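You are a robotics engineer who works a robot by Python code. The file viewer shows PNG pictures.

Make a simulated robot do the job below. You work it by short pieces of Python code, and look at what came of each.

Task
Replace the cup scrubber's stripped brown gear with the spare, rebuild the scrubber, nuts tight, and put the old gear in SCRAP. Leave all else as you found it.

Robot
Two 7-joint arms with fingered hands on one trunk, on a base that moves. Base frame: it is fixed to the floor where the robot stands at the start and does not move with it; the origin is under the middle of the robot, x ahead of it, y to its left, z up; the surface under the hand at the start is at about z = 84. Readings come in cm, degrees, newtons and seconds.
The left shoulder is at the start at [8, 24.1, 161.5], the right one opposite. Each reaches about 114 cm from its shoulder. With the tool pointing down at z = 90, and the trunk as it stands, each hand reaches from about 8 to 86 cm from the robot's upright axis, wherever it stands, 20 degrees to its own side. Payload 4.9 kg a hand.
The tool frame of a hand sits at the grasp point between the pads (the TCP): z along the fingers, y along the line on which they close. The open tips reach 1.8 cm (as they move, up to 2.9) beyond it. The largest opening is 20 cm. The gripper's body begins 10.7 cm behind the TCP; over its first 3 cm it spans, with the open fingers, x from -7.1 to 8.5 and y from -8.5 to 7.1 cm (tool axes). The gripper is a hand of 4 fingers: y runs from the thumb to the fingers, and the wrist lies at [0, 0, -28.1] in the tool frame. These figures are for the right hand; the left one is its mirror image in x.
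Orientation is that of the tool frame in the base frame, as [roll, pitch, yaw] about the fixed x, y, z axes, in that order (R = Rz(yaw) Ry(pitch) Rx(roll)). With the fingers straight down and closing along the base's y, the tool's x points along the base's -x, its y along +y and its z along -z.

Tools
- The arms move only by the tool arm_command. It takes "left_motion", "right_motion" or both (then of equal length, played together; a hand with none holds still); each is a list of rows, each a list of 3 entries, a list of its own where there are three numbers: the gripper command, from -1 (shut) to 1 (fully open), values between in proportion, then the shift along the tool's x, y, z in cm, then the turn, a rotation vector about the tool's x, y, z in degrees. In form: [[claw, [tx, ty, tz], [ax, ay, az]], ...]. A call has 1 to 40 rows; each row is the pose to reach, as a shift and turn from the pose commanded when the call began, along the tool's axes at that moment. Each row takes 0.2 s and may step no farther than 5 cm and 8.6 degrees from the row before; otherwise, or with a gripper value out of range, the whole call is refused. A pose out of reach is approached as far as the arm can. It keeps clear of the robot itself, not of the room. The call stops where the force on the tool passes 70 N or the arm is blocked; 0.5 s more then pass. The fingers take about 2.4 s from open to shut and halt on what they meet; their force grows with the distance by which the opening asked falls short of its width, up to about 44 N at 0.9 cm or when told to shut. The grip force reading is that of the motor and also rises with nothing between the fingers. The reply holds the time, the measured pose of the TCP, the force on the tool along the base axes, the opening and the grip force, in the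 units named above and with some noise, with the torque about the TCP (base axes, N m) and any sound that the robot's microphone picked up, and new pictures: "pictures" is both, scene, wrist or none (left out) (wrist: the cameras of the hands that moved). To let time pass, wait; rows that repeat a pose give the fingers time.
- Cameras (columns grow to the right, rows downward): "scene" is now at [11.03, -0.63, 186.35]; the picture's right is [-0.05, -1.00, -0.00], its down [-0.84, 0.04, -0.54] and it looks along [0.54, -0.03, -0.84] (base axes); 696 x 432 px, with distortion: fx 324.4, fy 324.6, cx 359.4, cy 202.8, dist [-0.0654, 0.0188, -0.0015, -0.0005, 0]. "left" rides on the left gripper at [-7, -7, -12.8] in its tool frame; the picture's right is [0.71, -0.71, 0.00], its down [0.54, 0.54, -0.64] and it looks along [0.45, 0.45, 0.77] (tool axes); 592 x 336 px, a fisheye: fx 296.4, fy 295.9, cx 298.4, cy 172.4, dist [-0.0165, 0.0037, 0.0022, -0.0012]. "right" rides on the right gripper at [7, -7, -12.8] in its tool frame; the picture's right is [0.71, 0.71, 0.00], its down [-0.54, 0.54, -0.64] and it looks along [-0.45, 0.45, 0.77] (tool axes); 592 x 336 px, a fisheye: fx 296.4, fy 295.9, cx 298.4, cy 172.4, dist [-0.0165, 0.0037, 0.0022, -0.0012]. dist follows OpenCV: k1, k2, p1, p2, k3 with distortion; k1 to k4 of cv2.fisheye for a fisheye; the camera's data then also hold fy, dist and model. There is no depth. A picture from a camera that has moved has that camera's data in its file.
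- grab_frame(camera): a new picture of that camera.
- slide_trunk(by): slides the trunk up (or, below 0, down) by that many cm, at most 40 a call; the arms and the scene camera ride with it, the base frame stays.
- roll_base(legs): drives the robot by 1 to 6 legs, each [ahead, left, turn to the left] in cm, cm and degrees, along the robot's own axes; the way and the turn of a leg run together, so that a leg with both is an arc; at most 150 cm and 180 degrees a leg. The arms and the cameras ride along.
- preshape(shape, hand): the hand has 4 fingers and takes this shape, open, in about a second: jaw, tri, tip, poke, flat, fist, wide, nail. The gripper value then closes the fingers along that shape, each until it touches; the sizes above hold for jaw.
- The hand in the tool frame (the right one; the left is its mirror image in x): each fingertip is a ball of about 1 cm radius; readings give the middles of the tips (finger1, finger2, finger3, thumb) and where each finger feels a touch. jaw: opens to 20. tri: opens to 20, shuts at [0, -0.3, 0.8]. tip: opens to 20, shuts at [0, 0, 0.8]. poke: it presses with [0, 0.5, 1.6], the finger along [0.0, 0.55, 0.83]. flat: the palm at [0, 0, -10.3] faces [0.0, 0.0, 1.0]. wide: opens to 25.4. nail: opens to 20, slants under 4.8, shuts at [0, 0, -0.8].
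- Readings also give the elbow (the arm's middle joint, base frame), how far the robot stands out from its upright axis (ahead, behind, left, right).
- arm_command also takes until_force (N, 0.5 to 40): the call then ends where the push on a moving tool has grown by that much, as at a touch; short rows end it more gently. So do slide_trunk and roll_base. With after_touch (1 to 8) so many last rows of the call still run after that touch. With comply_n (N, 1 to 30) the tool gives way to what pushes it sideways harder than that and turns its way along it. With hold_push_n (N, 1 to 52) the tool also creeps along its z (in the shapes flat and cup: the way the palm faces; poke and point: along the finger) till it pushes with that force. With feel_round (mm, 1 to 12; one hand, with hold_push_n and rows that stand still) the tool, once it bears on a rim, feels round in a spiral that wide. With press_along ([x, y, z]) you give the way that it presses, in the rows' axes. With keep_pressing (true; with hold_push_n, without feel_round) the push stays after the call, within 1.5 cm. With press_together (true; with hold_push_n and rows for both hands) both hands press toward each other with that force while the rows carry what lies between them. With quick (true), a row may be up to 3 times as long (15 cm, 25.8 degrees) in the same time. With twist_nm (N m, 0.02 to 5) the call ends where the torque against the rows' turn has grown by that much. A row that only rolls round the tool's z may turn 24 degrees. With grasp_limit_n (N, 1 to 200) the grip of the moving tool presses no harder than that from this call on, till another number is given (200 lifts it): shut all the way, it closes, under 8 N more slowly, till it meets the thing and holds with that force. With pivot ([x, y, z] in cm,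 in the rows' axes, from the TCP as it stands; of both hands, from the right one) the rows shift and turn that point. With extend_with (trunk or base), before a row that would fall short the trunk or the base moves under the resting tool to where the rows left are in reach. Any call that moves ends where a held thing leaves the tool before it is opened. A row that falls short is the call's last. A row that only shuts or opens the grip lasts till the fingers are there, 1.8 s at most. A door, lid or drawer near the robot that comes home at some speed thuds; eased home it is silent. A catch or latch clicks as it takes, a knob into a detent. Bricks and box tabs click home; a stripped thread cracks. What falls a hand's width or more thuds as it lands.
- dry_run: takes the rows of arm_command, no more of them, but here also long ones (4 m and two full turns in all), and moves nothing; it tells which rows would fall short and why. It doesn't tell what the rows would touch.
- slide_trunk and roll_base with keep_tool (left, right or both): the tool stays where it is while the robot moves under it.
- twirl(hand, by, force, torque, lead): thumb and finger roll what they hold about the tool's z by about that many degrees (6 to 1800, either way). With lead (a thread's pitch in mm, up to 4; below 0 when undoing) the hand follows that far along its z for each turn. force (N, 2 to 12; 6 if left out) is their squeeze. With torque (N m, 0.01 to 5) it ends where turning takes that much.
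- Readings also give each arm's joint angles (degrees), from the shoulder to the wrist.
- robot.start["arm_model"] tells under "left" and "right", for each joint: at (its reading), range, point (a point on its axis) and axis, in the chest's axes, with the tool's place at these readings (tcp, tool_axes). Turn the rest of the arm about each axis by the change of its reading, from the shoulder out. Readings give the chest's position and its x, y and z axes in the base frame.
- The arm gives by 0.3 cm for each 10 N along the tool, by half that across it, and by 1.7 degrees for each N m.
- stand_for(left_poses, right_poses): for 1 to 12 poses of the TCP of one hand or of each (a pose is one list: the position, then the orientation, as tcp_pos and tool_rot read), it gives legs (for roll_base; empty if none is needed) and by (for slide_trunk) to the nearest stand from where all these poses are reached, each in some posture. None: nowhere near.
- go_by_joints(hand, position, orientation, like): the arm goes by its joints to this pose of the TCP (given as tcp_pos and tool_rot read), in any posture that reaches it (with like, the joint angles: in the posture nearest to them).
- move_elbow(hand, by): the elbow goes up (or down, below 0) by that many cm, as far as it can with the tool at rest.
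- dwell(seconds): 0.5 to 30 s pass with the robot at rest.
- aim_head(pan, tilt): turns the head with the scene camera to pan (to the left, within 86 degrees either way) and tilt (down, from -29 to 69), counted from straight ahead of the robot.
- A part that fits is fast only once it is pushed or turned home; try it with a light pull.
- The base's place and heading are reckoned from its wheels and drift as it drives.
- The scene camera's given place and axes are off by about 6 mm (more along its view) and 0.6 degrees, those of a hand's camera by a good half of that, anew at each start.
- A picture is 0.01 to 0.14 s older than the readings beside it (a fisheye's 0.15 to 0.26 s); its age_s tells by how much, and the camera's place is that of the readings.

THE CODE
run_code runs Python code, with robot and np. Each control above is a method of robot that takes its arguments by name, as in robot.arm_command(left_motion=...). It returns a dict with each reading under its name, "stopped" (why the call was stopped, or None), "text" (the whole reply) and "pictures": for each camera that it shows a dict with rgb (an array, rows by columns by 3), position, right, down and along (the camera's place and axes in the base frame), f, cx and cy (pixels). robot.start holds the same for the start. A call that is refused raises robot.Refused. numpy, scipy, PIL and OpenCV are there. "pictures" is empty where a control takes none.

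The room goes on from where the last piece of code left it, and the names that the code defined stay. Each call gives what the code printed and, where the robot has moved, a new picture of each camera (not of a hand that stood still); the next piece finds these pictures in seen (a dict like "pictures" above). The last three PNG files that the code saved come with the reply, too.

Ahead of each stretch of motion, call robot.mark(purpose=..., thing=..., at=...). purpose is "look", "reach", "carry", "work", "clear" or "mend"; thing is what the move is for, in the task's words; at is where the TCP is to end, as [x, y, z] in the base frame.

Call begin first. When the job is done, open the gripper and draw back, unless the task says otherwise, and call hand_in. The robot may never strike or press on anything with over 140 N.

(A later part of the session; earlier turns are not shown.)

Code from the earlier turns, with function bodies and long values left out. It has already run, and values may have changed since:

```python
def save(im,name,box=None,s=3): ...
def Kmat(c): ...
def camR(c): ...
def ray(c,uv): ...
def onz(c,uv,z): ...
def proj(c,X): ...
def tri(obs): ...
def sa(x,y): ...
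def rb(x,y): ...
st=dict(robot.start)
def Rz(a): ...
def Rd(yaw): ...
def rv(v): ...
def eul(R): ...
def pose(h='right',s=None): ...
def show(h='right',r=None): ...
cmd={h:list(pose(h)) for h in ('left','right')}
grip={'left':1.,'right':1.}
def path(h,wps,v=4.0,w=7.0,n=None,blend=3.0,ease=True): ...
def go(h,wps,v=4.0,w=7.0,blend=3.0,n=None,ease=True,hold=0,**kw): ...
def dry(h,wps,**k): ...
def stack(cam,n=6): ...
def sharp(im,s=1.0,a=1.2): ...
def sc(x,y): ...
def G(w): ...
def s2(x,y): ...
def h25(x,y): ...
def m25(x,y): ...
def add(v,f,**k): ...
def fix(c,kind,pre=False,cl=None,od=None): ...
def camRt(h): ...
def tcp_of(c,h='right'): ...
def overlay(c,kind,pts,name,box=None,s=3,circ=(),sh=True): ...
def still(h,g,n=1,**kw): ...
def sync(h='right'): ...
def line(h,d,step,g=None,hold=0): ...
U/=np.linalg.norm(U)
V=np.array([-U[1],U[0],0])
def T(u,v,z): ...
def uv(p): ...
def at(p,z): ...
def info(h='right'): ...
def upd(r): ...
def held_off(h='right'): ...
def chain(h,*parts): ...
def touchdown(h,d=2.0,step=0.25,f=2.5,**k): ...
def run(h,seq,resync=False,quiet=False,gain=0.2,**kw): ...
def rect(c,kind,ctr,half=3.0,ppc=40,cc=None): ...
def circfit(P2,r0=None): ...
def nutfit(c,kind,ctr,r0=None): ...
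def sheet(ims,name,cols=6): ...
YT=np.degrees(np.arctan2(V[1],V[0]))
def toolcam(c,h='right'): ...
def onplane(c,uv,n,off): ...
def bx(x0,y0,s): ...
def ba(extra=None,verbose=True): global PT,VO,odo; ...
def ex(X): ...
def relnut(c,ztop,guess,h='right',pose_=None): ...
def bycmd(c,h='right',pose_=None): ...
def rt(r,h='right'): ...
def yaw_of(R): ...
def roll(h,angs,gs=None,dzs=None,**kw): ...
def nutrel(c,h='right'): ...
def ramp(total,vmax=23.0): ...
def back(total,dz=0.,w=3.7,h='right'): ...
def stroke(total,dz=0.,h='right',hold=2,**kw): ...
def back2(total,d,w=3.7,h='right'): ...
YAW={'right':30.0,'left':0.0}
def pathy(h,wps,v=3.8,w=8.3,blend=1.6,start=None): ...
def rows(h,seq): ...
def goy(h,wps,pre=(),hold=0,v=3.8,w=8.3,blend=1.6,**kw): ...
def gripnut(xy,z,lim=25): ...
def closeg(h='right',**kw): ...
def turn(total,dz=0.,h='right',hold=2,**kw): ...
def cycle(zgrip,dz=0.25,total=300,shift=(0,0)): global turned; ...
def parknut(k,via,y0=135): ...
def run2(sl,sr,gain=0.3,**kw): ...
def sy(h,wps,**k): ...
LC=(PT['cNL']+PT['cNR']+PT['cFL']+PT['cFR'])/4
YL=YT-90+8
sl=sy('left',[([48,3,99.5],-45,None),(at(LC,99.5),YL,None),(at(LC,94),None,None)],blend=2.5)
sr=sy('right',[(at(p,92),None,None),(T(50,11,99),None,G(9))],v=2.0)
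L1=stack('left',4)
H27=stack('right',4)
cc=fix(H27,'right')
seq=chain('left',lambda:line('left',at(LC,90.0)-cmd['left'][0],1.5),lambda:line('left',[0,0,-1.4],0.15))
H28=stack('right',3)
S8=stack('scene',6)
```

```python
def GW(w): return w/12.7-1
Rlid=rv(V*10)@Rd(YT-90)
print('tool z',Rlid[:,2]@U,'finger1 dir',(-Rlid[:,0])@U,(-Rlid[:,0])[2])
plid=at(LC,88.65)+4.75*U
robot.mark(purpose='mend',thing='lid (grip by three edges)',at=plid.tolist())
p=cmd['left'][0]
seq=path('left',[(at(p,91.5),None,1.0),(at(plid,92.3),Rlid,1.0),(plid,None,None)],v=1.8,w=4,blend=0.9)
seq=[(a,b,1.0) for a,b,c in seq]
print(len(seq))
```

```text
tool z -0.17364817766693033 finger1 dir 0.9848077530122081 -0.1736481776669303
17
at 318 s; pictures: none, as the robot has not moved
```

```python
seq=[(a,b,1.0) for a,b,c in path('left',[(at(p,91.5),None,None),(at(plid,92.0),Rlid,None),(at(plid,90.5),None,None)],v=1.8,w=4,blend=0.9)]
run('left',seq+[seq[-1]],gain=0.3); info('left')
run('left',line('left',plid-cmd['left'][0],0.5,hold=1),until_force=4,gain=0); info('left')
def tipsw(h):
    p,R=pose(h); return np.array([uv(p+R@np.array(t)) for t in st[h+'_fingertips']])
print(tipsw('left'))
H29=stack('right',3); S8=stack('scene',6)
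overlay(S8,'scene',[PT[k] for k in ('cNL','cFL','cFR','cNR')],'a.png',(295,180,415,290),8)
overlay(H29,'right',[],'b.png',(200,190,400,336),5)
```

```text
resid [ 0.1  -0.12  0.12] cam [0.07 0.08 0.02]
t 320.4 stop None |pos [65.11, -14.45, 90.62] rot [179.9, -10.2, 74.1] F [-0.2, 0.2, 0.2] T [0.0, -0.04, 0.01] w 25.34 g 0.1
  mean None tips [[-13.7, 0.05, -0.88], [-0.02, 13.77, -0.91], [13.85, -0.03, -0.91], [0.09, -13.67, -1.16]] touch None []
  resid [ 0.05 -0.1  -0.03] cam [-0.05  0.02 -0.07]
t 321.8 stop None |pos [65.06, -14.43, 88.62] rot [179.9, -10.2, 74.1] F [0.1, -0.4, -0.1] T [0.0, -0.02, 0.0] w 25.34 g 0.1
  mean None tips [[-13.7, 0.05, -0.88], [-0.02, 13.77, -0.91], [13.85, -0.03, -0.91], [0.09, -13.67, -1.16]] touch None []
[[34.02 11.17 87.06]
 [20.58 24.91 89.54]
 [ 6.91 11.13 91.97]
 [20.47 -2.53 89.75]]
at 322 s; pictures: scene, left, a.png, b.png
```

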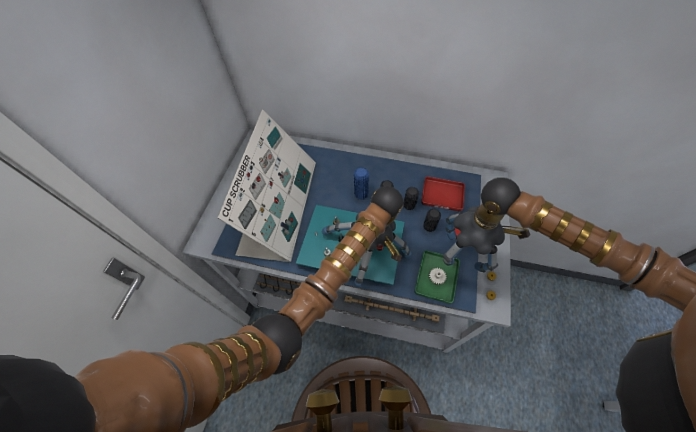

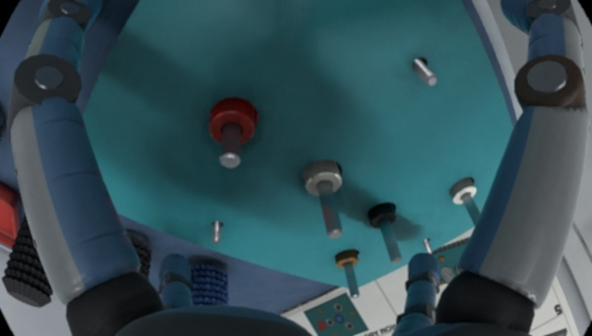

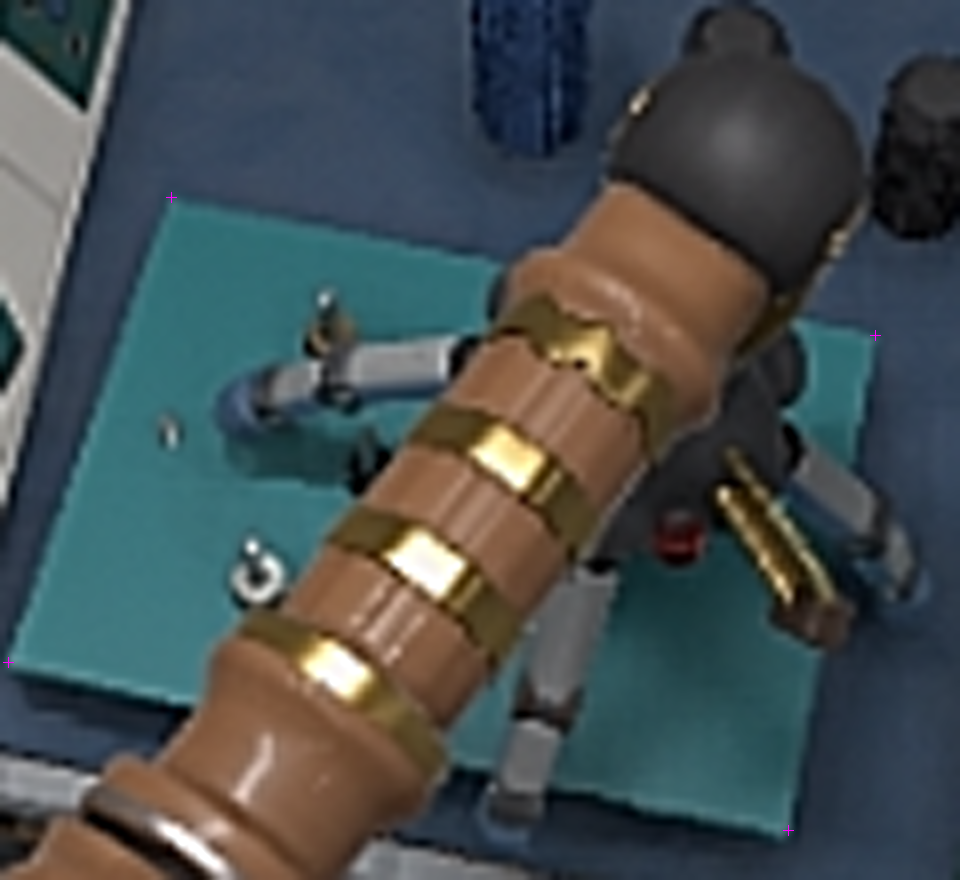

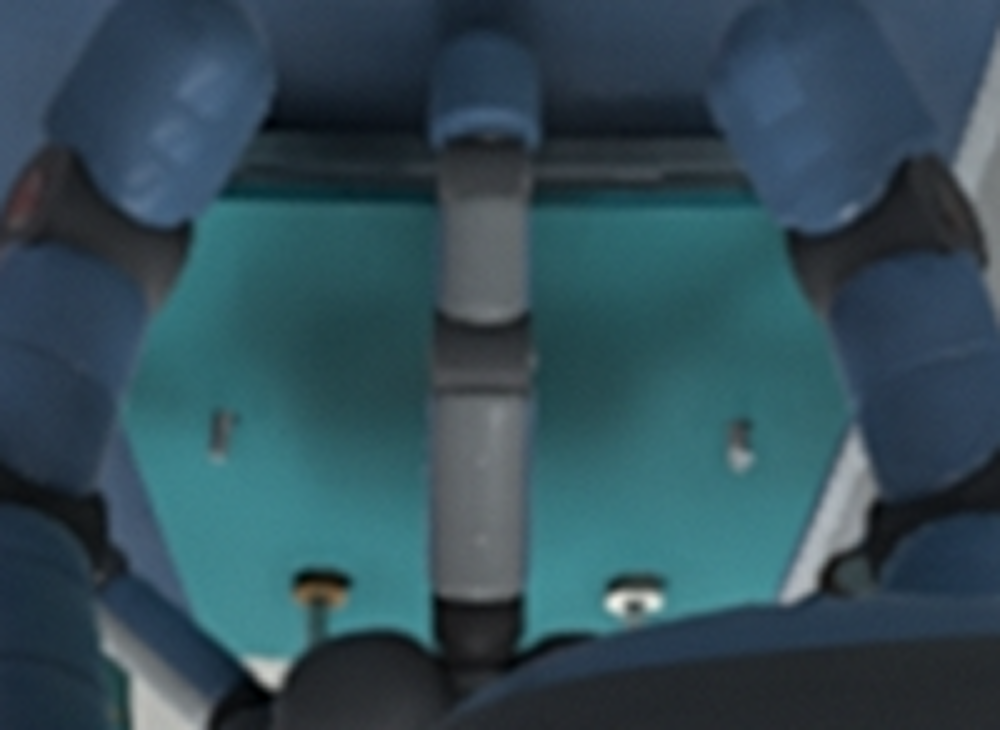

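```python
def touchw(h):
    p,R=pose(h); return [None if t is None else uv(p+R@np.array(t)).round(2).tolist() for t in st.get(h+'_touch',[])]
p,R=cmd['left']
run('left',[(p,R,GW(w)) for w in (23.5,22.4,21.8,21.8,21.8)],grasp_limit_n=30); info('left'); print(tipsw('left'),touchw('left'))
```

```text
t 324.7 stop None |pos [65.09, -14.42, 88.67] rot [179.9, -10.2, 74.2] F [0.2, -0.1, 0.8] T [0.0, 0.05, 0.09] w 21.96 g 2.2
  mean [-0.47, -0.71, 0.34] tips [[-11.78, -0.03, 0.23], [0.05, 11.92, 0.19], [11.33, -0.02, 0.44], [-0.01, -12.17, 0.02]] touch [[-10.61, -0.1, -2.0], [0.06, 10.95, -0.08], None, [-0.08, -11.37, -0.13]] []
[[31.91 11.14 86.36]
 [20.28 23.09 88.51]
 [ 9.13 11.14 90.24]
 [20.37 -1.   88.63]] [[31.16, 11.07, 88.76], [20.32, 22.12, 88.78], None, [20.46, -0.2, 88.76]]
at 325 s; pictures: scene, left
```

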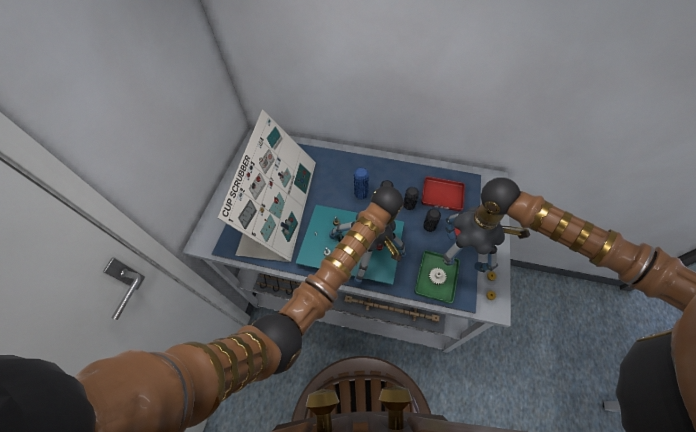

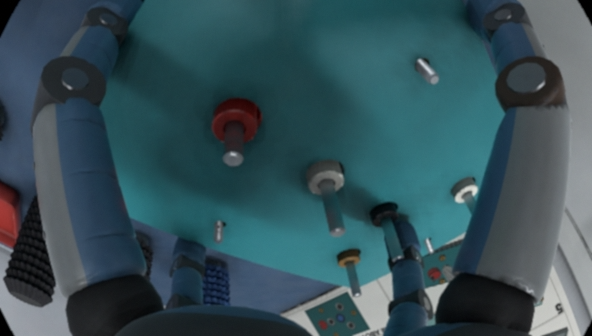

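```python
run('left',[(p,R,GW(w)) for w in (21.2,21.2,21.2,21.2)]); info('left'); print(tipsw('left'),touchw('left'))
L3=stack('left',4); PL3=(cmd['left'][0].copy(),cmd['left'][1].copy()); print(PL3[0])
save(sharp(L3['rgbf']),'a.png',(100,0,520,320),3)
```

```text
t 326.2 stop None |pos [65.06, -14.44, 88.66] rot [179.8, -10.2, 74.2] F [-0.6, -0.6, 1.3] T [-0.02, 0.02, 0.02] w 22.07 g 18.9
  mean [-0.38, -1.98, 1.16] tips [[-11.99, 0.0, 0.16], [0.05, 11.92, 0.19], [11.73, 0.01, 0.3], [-0.01, -12.17, 0.02]] touch [None, [0.04, 11.02, -0.08], None, [0.0, -11.38, -0.23]] []
[[32.16 11.15 86.38]
 [20.31 23.06 88.52]
 [ 8.79 11.15 90.44]
 [20.39 -1.03 88.6 ]] [None, [20.37, 22.16, 88.78], None, [20.43, -0.24, 88.85]]
[ 65.01 -14.33  88.65]
at 326 s; pictures: scene, a.png
```

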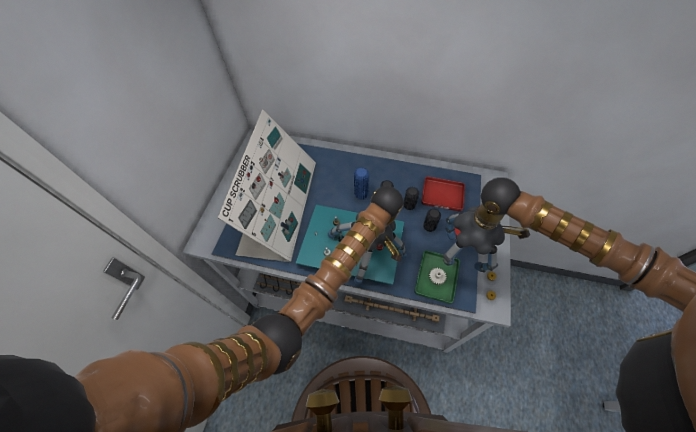

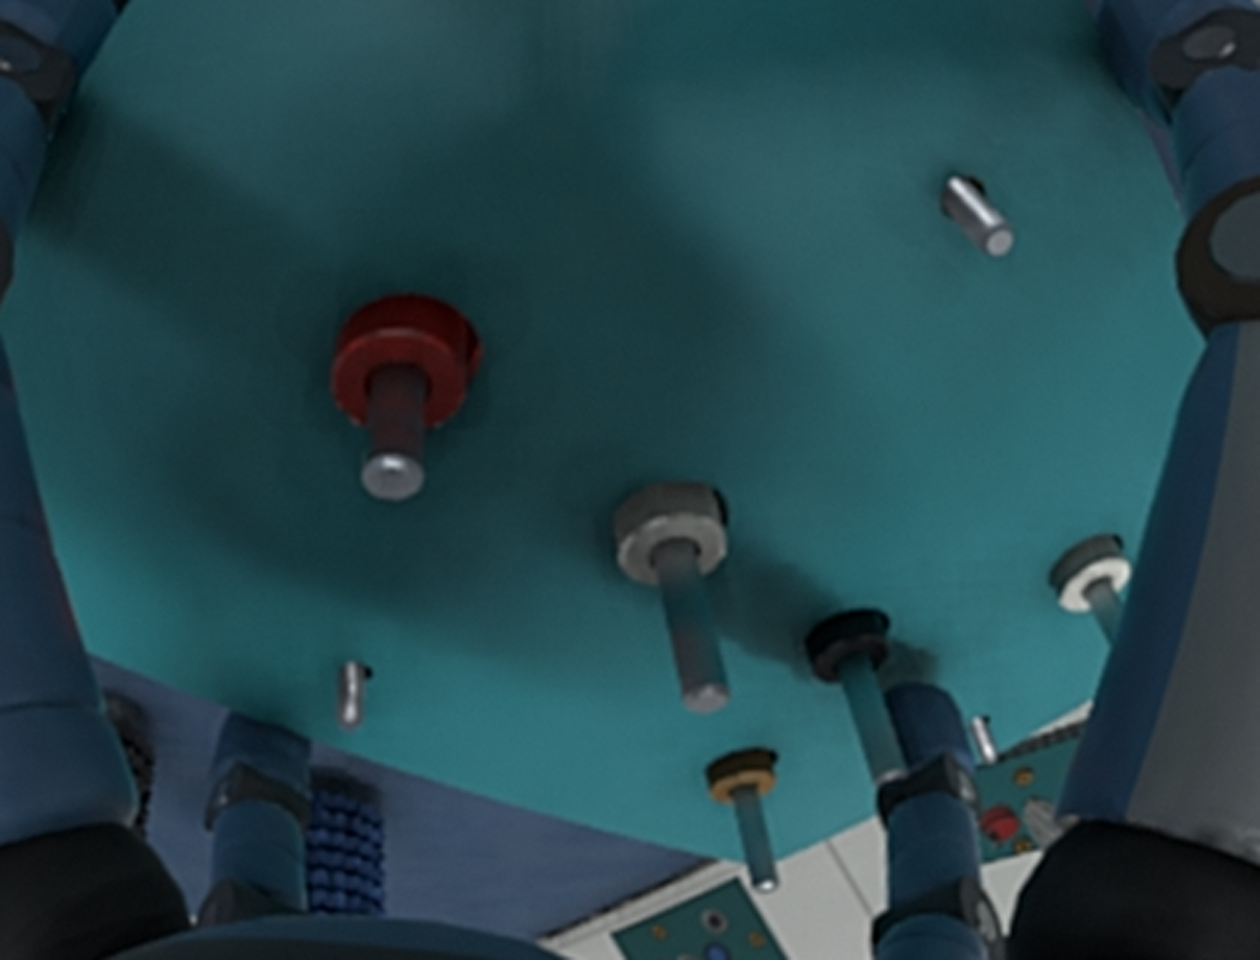

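```python
run('left',[(p,R,GW(20.4))]*4,grasp_limit_n=45); info('left'); print(tipsw('left'),touchw('left'))
```

```text
t 327.5 stop None |pos [65.03, -14.48, 88.54] rot [179.8, -10.2, 74.2] F [-0.5, -2.5, 1.5] T [-0.09, -0.13, 0.03] w 21.23 g 31.7
  mean [-0.19, -3.47, 2.01] tips [[-11.62, -0.14, 0.35], [-0.07, 11.77, 0.32], [10.92, -0.14, 0.59], [0.03, -12.14, 0.03]] touch [[-10.49, -0.06, -2.02], [0.01, 11.08, -0.02], None, [0.03, -11.28, -0.08]] []
[[31.81 10.99 86.14]
 [20.45 22.9  88.25]
 [ 9.58 10.98 89.89]
 [20.4  -1.01 88.47]] [[31.12, 11.06, 88.67], [20.43, 22.21, 88.6], None, [20.42, -0.15, 88.59]]
at 328 s; pictures: scene, left
```

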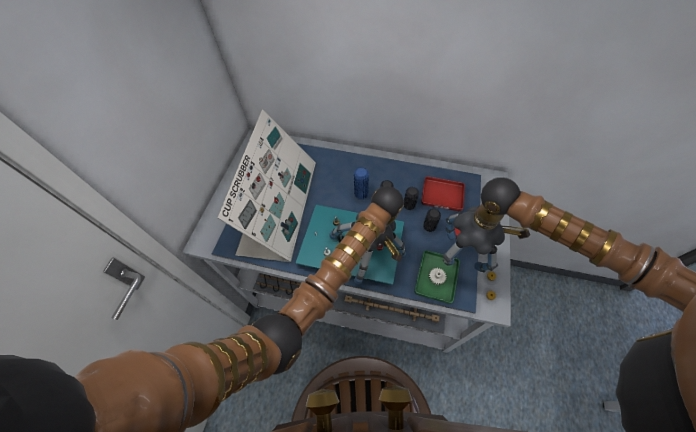

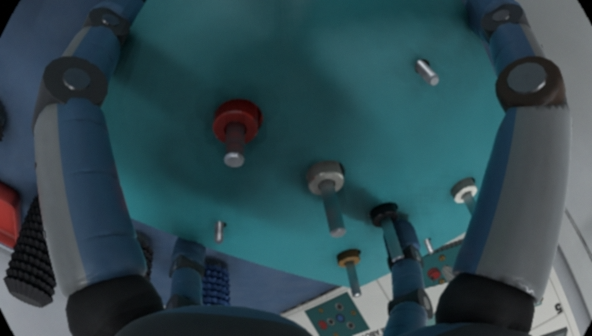

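```python
L3=stack('left',4); H30=stack('right',4)
robot.mark(purpose='carry',thing='lid (lift off)',at=(cmd['left'][0]+[0,0,7]).tolist())
run('left',line('left',[0,0,0.9],0.18,hold=3),until_force=12,gain=0); info('left'); print(tipsw('left'),touchw('left'))
L4=stack('left',4); H31=stack('right',4)
save(np.vstack([sharp(L3['rgbf'])[40:320,100:520],sharp(L4['rgbf'])[40:320,100:520]]),'a.png',None,2.2)
save(np.hstack([sharp(H30['rgbf'])[200:336,220:380],sharp(H31['rgbf'])[200:336,220:380]]),'b.png',None,4.5)
```

```text
t 329.6 stop stopped in row 8 (left hand): the force on the tool changed by as much as was asked; the commanded pose now lies on the row's line, as far along as the tool got |pos [65.43, -15.29, 89.86] rot [-179.2, -11.1, 72.9] F [2.8, -17.0, 0.4] T [0.34, 0.13, -0.36] w 18.05 g 24.4
  mean [3.43, -7.46, 0.33] tips [[-10.51, -0.21, 0.7], [0.39, 10.91, 0.52], [7.4, 0.2, 1.24], [-0.03, -11.09, 0.52]] touch [[-9.99, -0.21, -0.65], [0.28, 10.47, 0.57], [8.08, -0.34, 1.84], [0.36, -11.83, 1.31]] []
[[31.28 11.28 87.15]
 [20.84 22.64 89.28]
 [13.61 12.08 90.07]
 [20.82  0.64 89.5 ]] [[31.03, 11.31, 88.58], [20.93, 22.2, 89.21], [12.82, 11.55, 89.61], [20.27, -0.1, 88.81]]
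at 330 s; pictures: scene, left, a.png, b.png
```

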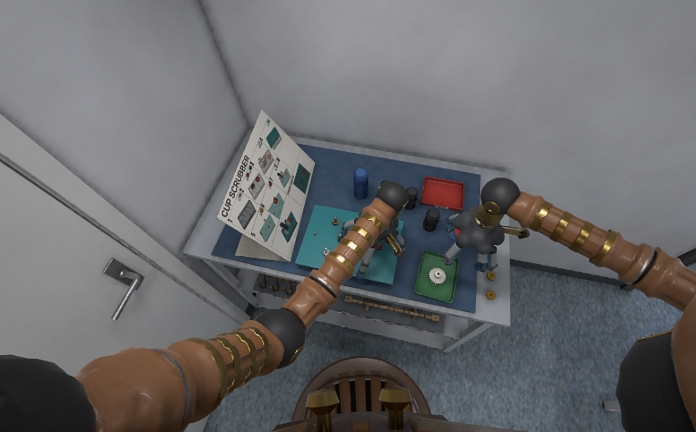

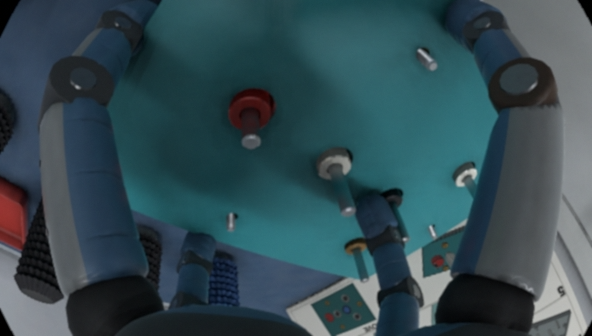

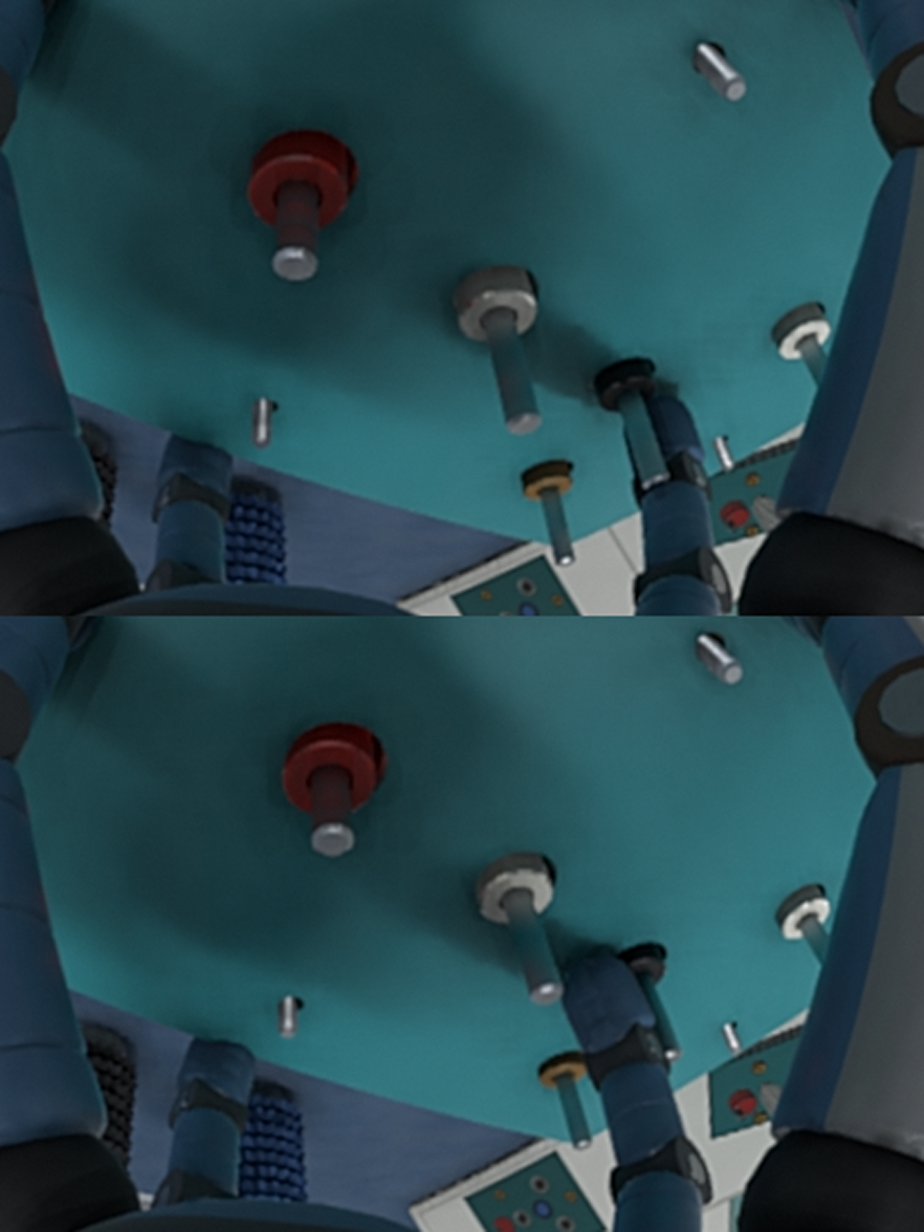

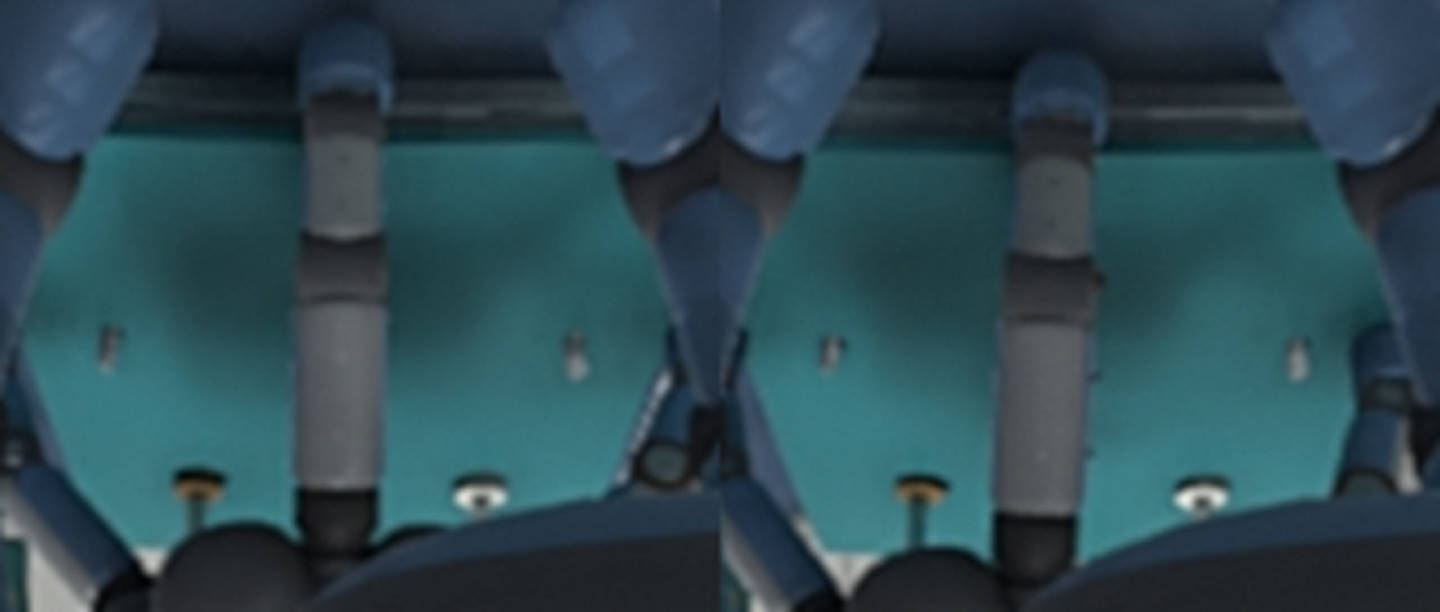

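```python
print(cmd['left'][0],eul(cmd['left'][1]))
p=cmd['left'][0].copy(); R=cmd['left'][1]
YL=YT-90+5; pc_=at(LC,91.5)-0.1*V
robot.mark(purpose='mend',thing='lid (pinch across its middle)',at=at(pc_,88.7).tolist())
seq=[(p+[0,0,0.8]+0.3*V,R,GW(22)),(p+[0,0,2.2]+0.4*V,R,GW(24)),(p+[0,0,3.4]+0.4*V,R,1.0)]
c0=cmd['left']; cmd['left']=[seq[-1][0],R]; grip['left']=1.0
seq+=path('left',[(at(pc_,93),Rd(YL),None),(pc_,None,None)],v=1.8,w=4,blend=0.9); cmd['left']=c0
run('left',seq+[seq[-1]]*2,gain=0.0); info('left')
L5=stack('left',4); S9=stack('scene',6); H32=stack('right',4)
overlay(S9,'scene',[PT[k] for k in ('cNL','cFL','cFR','cNR')],'a.png',(295,180,415,290),8)
overlay(bycmd(L5,'left'),'left',[PT[k] for k in ('pC','pR','pB','pNL','pFL','cFL','cFR','cNL','cNR')]+[at(PT[k],90.3) for k in ('nL','nF','nN')],'b.png',None,2.5)
```

```text
[ 65.01 -14.33  89.55] [-179.2  -11.1   72.9]
  resid [ 0.06 -0.18 -0.02] cam [ 0.15 -0.03  0.03]
t 331.7 stop None |pos [66.27, -9.91, 91.48] rot [180.0, 0.4, 80.2] F [0.3, -0.2, 0.4] T [0.01, 0.01, -0.02] w 25.31 g 0.0
  mean [0.13, 0.02, -0.05] tips [[-13.72, -0.02, -0.87], [0.03, 13.77, -0.88], [13.77, 0.01, -0.92], [0.0, -13.66, -1.22]] touch None []
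at 332 s; pictures: scene, left, a.png, b.png
```

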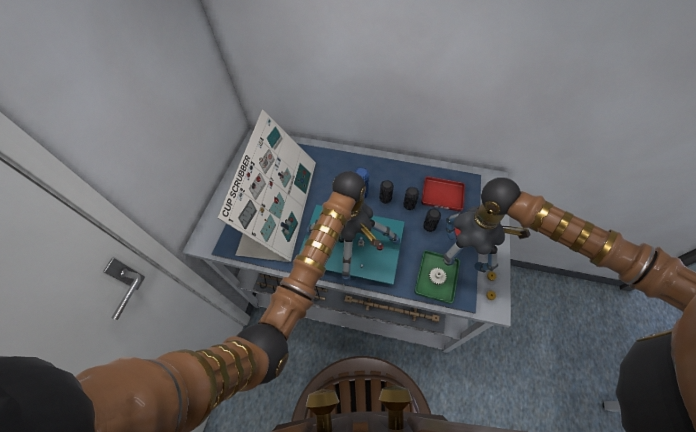

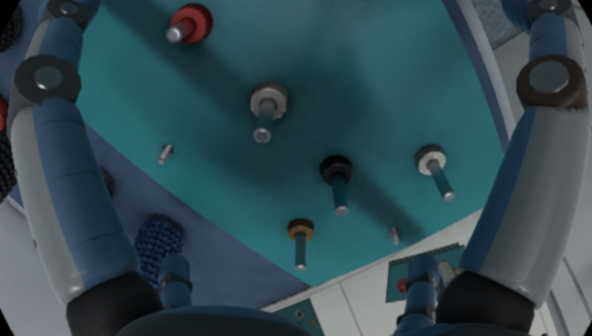

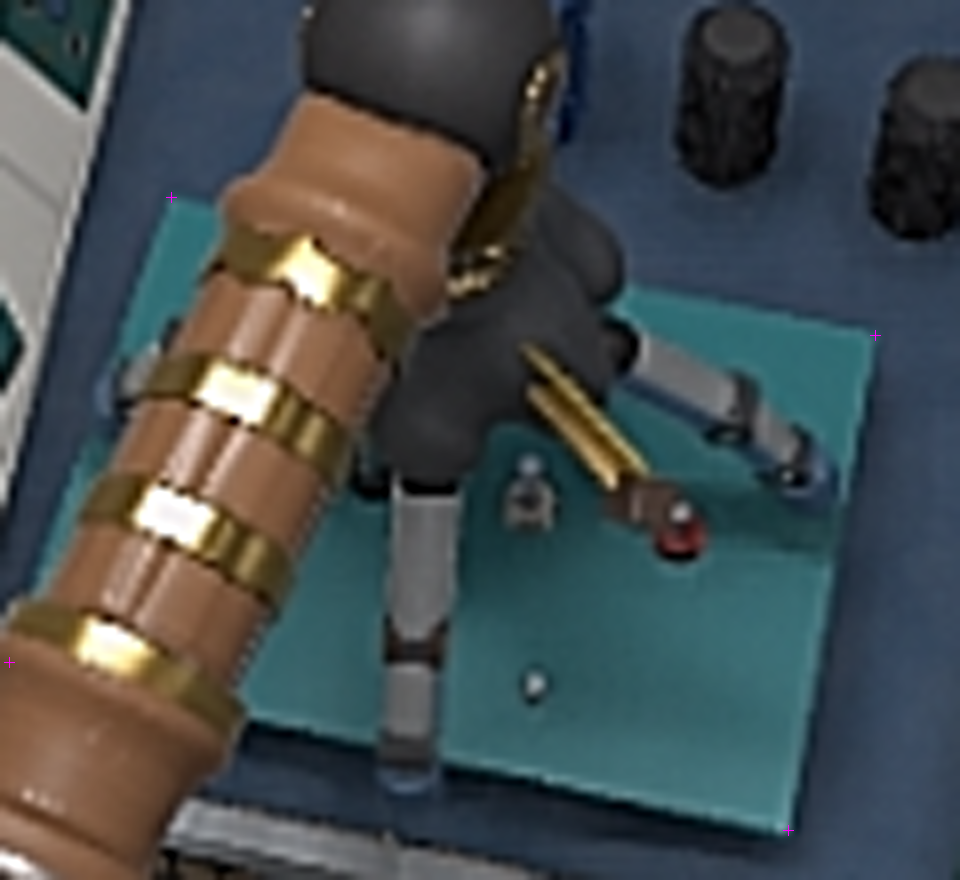

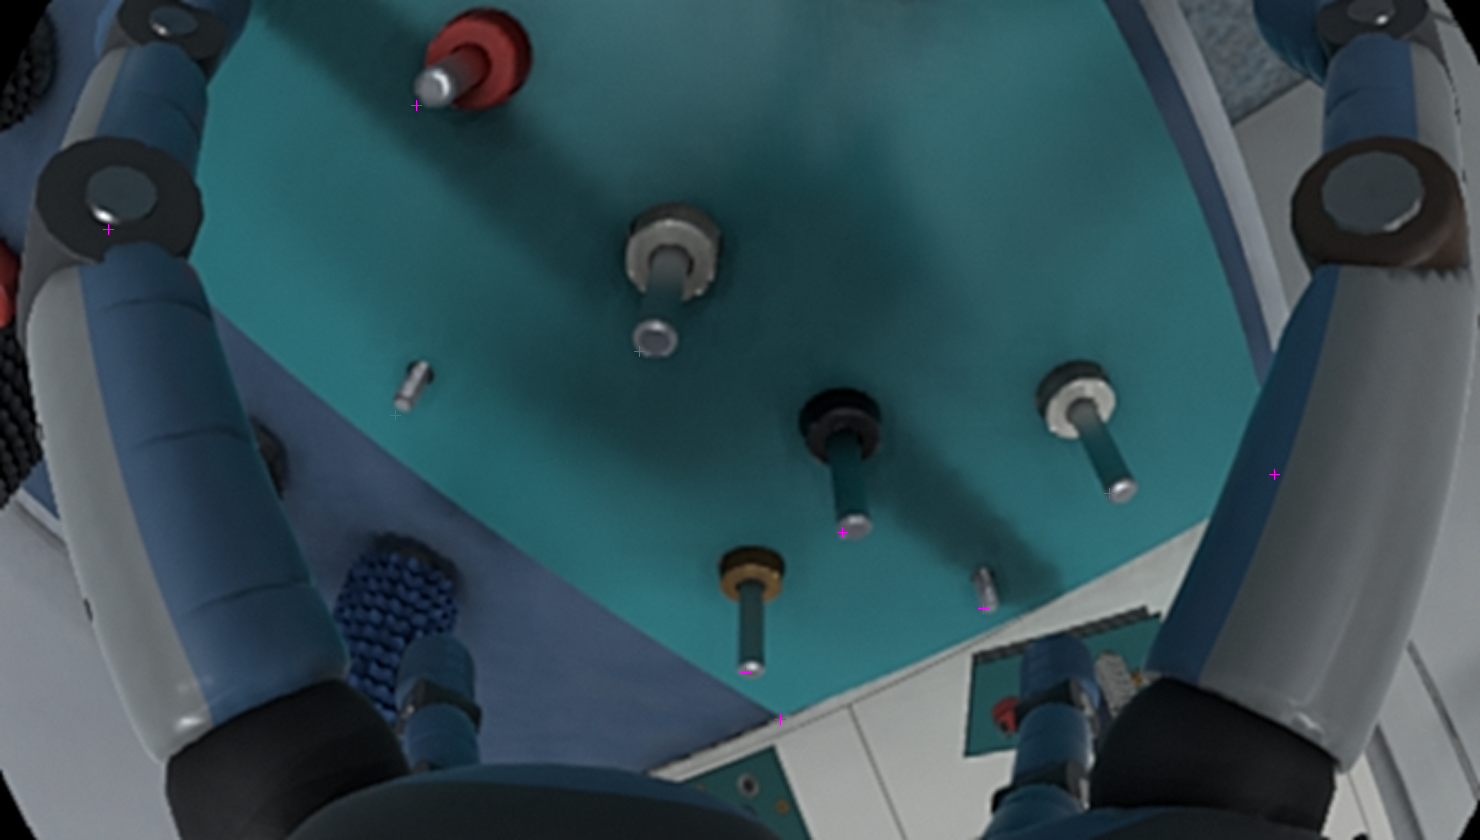

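```python
pm,Rm=pose('left'); cmd['left']=[cmd['left'][0]+[0.07,-0.12,0],Rm]
pc_=at(LC,88.68)-0.1*V
seq=path('left',[(at(pc_,89.6),Rd(YL),None)],v=1.0,ease=False); seq+=[(at(pc_,z),Rd(YL),1.0) for z in (89.3,89.05,88.85,88.72,88.72)]
run('left',seq,until_force=5,gain=0); info('left'); print(tipsw('left'),touchw('left'))
r=upd(robot.preshape(shape='tip',hand='left')); grip['left']=1.0; rt(r,'left'); print(tipsw('left'),touchw('left'))
```

```text
resid [-0.08 -0.07  0.06] cam [-0.07 -0.05  0.06]
t 333.6 stop None |pos [66.13, -9.8, 88.78] rot [-179.9, 0.2, 79.1] F [-0.3, -0.1, 0.1] T [0.09, -0.02, 0.01] w 25.31 g 0.0
  mean None tips [[-13.72, -0.02, -0.87], [0.03, 13.77, -0.88], [13.77, 0.01, -0.92], [0.0, -13.66, -1.22]] touch [None, None, [13.79, -0.01, 0.0], None] []
[[29.3  12.07 89.7 ]
 [14.42 24.63 89.64]
 [ 1.91  9.74 89.65]
 [16.8  -2.7  90.02]] [None, None, [1.89, 9.72, 88.73], None]
time: 334.5
left_tcp_pos: [66.05, -9.72, 88.85]
left_tool_rot: [-179.7, 0.3, 79.1]
left_contact_force: [-1.3, 0.8, 4.8]
left_ft_torque: [0.06, 0.34, -0.03]
left_width: 19.99
left_grasp_force: 0.0
left_shape: tip
left_fingertips: [[-14.59, -0.01, -1.26], [-0.02, 12.13, 0.31], [14.53, -0.04, -1.31], [0.01, -11.91, 0.36]]
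left_touch: [-, [0.11, 11.28, 0.14], -, [-0.04, -11.1, 0.23]]
left_joint angles: [-21.5, 11.7, -5.1, 81.7, 1.4, -93.4, 15.6]
left_elbow: [29.36, 8.88, 119.16]
[[30.11 12.06 90.19]
 [14.56 22.89 88.48]
 [ 1.1   9.53 90.08]
 [16.59 -1.06 88.55]] [None, [14.5, 22.04, 88.65], None, [16.57, -0.25, 88.68]]
at 335 s; pictures: scene, left
```

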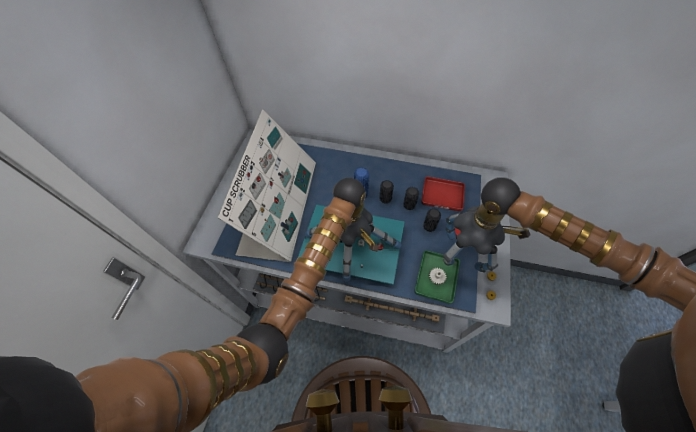

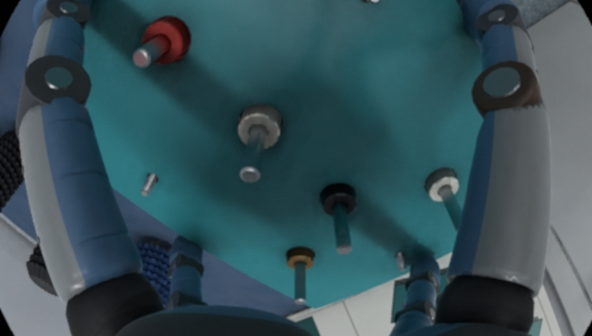

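```python
L6=stack('left',4); PL6=(cmd['left'][0].copy(),cmd['left'][1].copy()); H33=stack('right',4)
robot.mark(purpose='carry',thing='lid (lift off)',at=(cmd['left'][0]+[0,0,7]).tolist())
run('left',line('left',[0,0,0.9],0.18,hold=3),until_force=14,gain=0); info('left'); print(tipsw('left'),touchw('left'))
L7=stack('left',4); H34=stack('right',4)
save(np.vstack([sharp(L6['rgbf'])[0:320,80:500],sharp(L7['rgbf'])[0:320,80:500]]),'a.png',None,2.0)
save(np.hstack([sharp(H33['rgbf'])[200:336,220:380],sharp(H34['rgbf'])[200:336,220:380]]),'b.png',None,4.5)
```

```text
t 336.4 stop stopped in row 7 (left hand): the force on the tool changed by as much as was asked; the commanded pose now lies on the row's line, as far along as the tool got |pos [66.45, -9.96, 90.38] rot [179.6, 0.5, 78.7] F [-1.2, 0.2, 13.6] T [0.06, 0.19, -0.08] w 19.7 g 0.0
  mean [-3.96, 1.27, 13.95] tips [[-14.59, -0.01, -1.26], [0.1, 10.46, 0.96], [14.61, -0.04, -1.28], [0.07, -10.61, 1.01]] touch [None, [0.45, 10.83, 1.81], None, [-0.31, -10.92, 1.67]] []
[[30.23 12.39 91.77]
 [14.78 21.69 89.49]
 [ 1.13 10.06 91.53]
 [16.47  0.68 89.3 ]] [None, [14.41, 22.03, 88.64], None, [16.88, 0.41, 88.64]]
at 336 s; pictures: scene, left, a.png, b.png
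```

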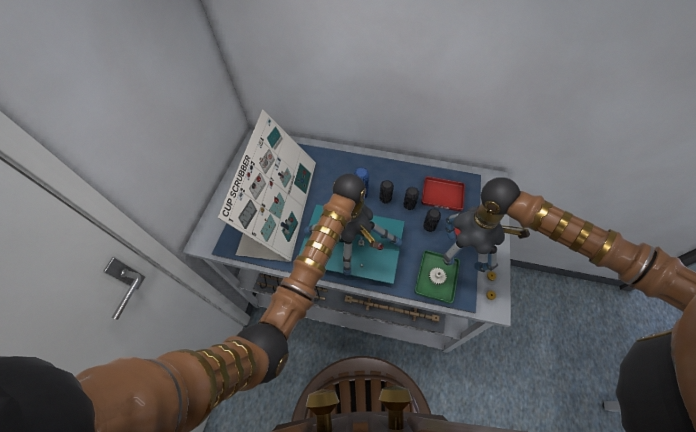

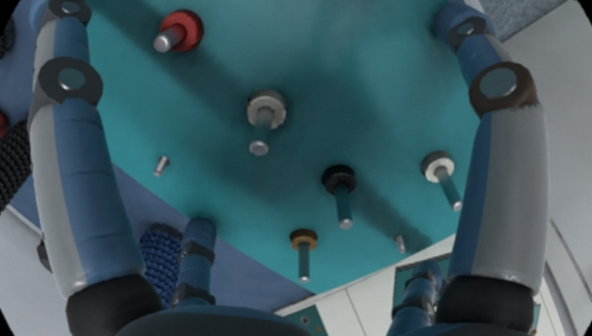

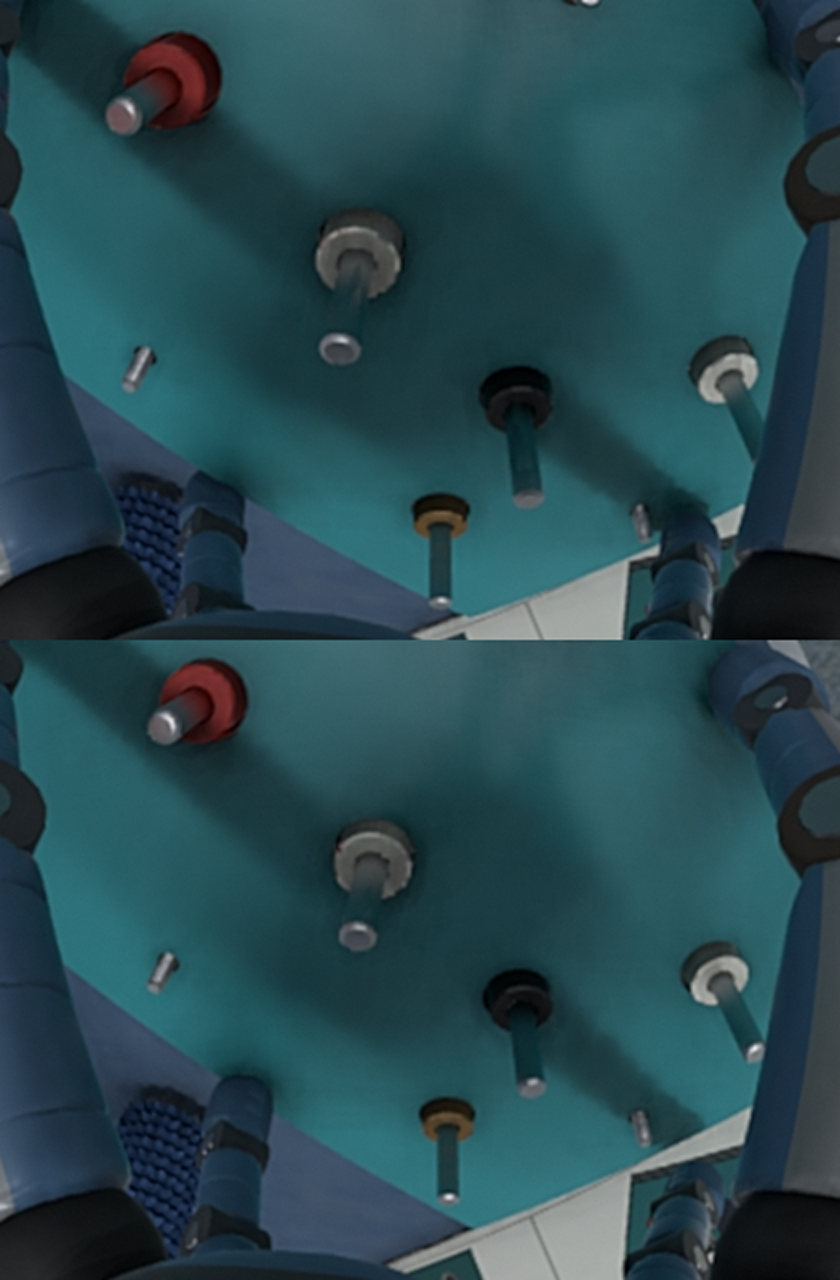

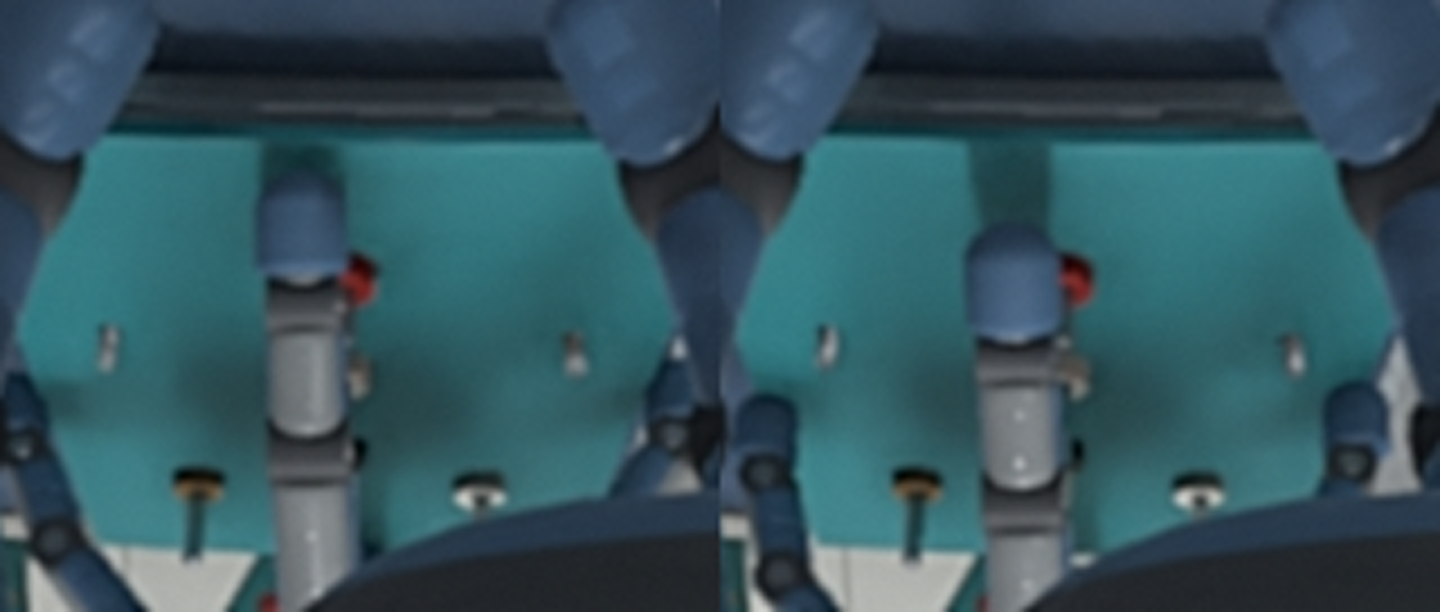

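```python
print(cmd['left'][0],eul(cmd['left'][1]))
cmd['left'][1]=Rd(YL)
Rlid=rv(V*11)@Rd(YT-90); plid=at(LC,88.52)+4.45*U-0.08*V
robot.mark(purpose='mend',thing='lid (grip by three edges)',at=plid.tolist())
p=cmd['left'][0]
seq=path('left',[(at(p,92),None,None),(at(plid,92.3),Rlid,None)],v=1.8,w=4,blend=0.9)
run('left',seq+[seq[-1]],gain=0.0)
r=upd(robot.preshape(shape='wide',hand='left')); grip['left']=1.0; show('left'); print(eul(Rlid))
```

```text
[66.21 -9.73 89.62] [179.6   0.5  78.7]
  resid [ 0.01 -0.15  0.29] cam [ 0.03 -0.05  0.31]
t 338.1 stop None |pos [65.03, -14.17, 92.59] rot [179.8, -10.5, 74.0] F [-0.1, 0.5, -0.6] T [0.04, 0.0, -0.01] w 19.92 g 0.2
t 339.0 stop None |pos [65.03, -14.16, 92.57] rot [179.8, -10.4, 74.0] F [0.4, -0.8, -0.1] T [0.01, -0.01, 0.01] w 25.16 g 0.0
[180.   -11.    74.18]
at 339 s; pictures: scene, left
```

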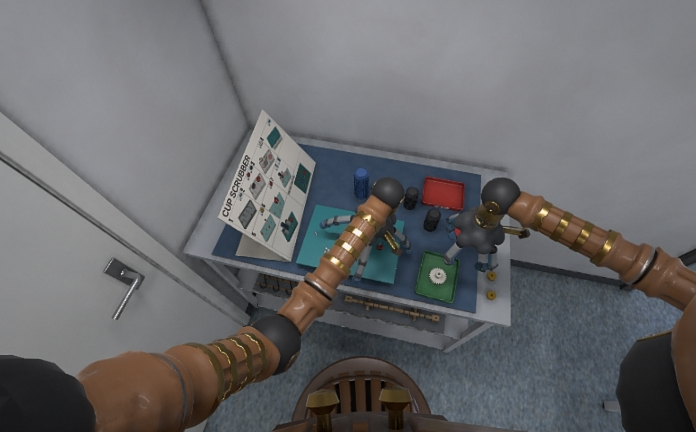

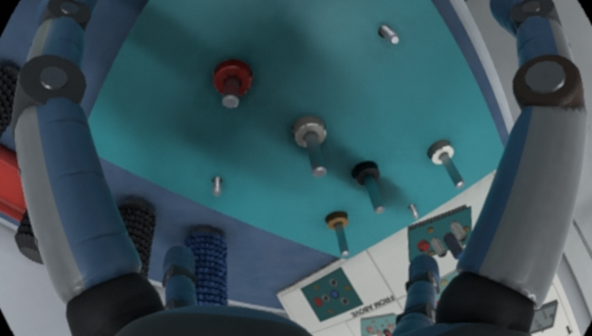

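```python
pm,Rm=pose('left'); cmd['left']=[cmd['left'][0]+[0.02,-0.1,0.29],Rm]
seq=path('left',[(plid,Rlid,None)],v=0.8,ease=False)
run('left',seq+[seq[-1]],until_force=4,gain=0.3)
p,R=cmd['left']
run('left',[(p,R,GW(w)) for w in (23.5,22.4,21.2,21.2,21.2,21.2)],grasp_limit_n=20); info('left'); print(tipsw('left'),touchw('left'))
```

```text
resid [ 0.18  0.   -0.05] cam [-0.02  0.06  0.1 ]
t 341.0 stop None |pos [65.2, -14.02, 88.47] rot [179.9, -11.1, 73.9] F [0.1, 0.2, -0.8] T [0.01, 0.02, 0.01] w 25.4 g 0.0
t 343.9 stop None |pos [65.03, -14.26, 88.66] rot [179.8, -11.0, 73.8] F [-0.8, -6.0, 1.4] T [0.04, -0.08, -0.14] w 21.62 g 19.7
  mean [-0.38, -2.71, 0.78] tips [[-11.38, -0.09, 0.35], [0.13, 11.79, 0.26], [9.99, 0.04, 0.9], [-0.02, -12.01, 0.08]] touch [[-10.76, 0.06, -1.61], [0.12, 11.09, -0.01], [9.21, -0.07, 0.93], [0.03, -11.33, 0.06]] []
[[31.33 10.9  86.14]
 [20.13 22.86 88.47]
 [10.25 11.17 89.68]
 [20.14 -0.94 88.54]] [[31.09, 11.05, 88.19], [20.19, 22.16, 88.73], [11.0, 11.06, 89.5], [20.1, -0.26, 88.57]]
at 344 s; pictures: scene, left
```

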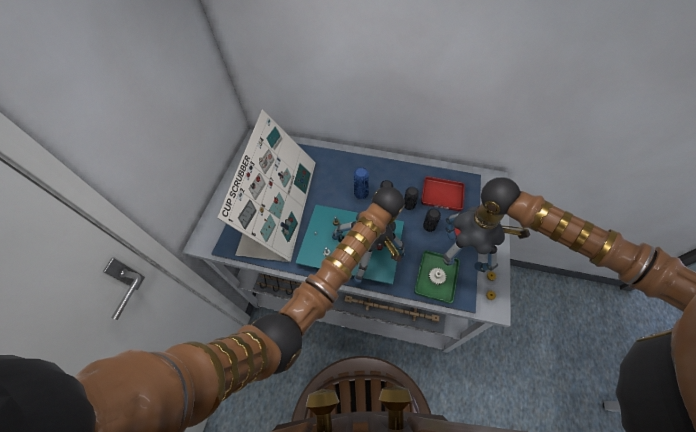

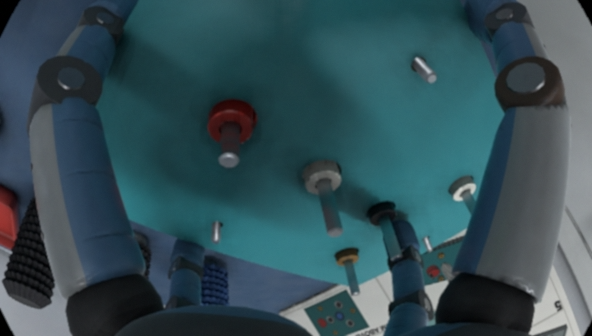

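```python
still('left',1.0,2,quiet=True)
Rlid=rv(V*7)@Rd(YT-90); plid=at(LC,87.45)+4.15*U-0.1*V
robot.mark(purpose='mend',thing='lid (deep two-finger pinch)',at=plid.tolist())
seq=path('left',[(plid,Rlid,None)],v=0.3,w=1,ease=False)
run('left',seq+[seq[-1]],until_force=3,gain=0.3); info('left'); print(tipsw('left'),touchw('left'))
```

```text
resid [ 0.01  0.16 -0.08] cam [ 0.15  0.07 -0.2 ]
t 348.3 stop None |pos [65.09, -13.57, 87.37] rot [179.8, -7.3, 74.4] F [0.7, -0.4, -0.1] T [-0.02, 0.0, 0.0] w 25.37 g 0.0
  mean None tips [[-13.75, 0.05, -0.95], [0.01, 13.8, -0.9], [13.92, 0.04, -0.9], [0.02, -13.7, -1.2]] touch None []
[[33.3  11.03 86.57]
 [19.6  24.73 88.31]
 [ 5.85 10.92 90.03]
 [19.72 -2.77 88.52]] []
at 348 s; pictures: scene, left
```

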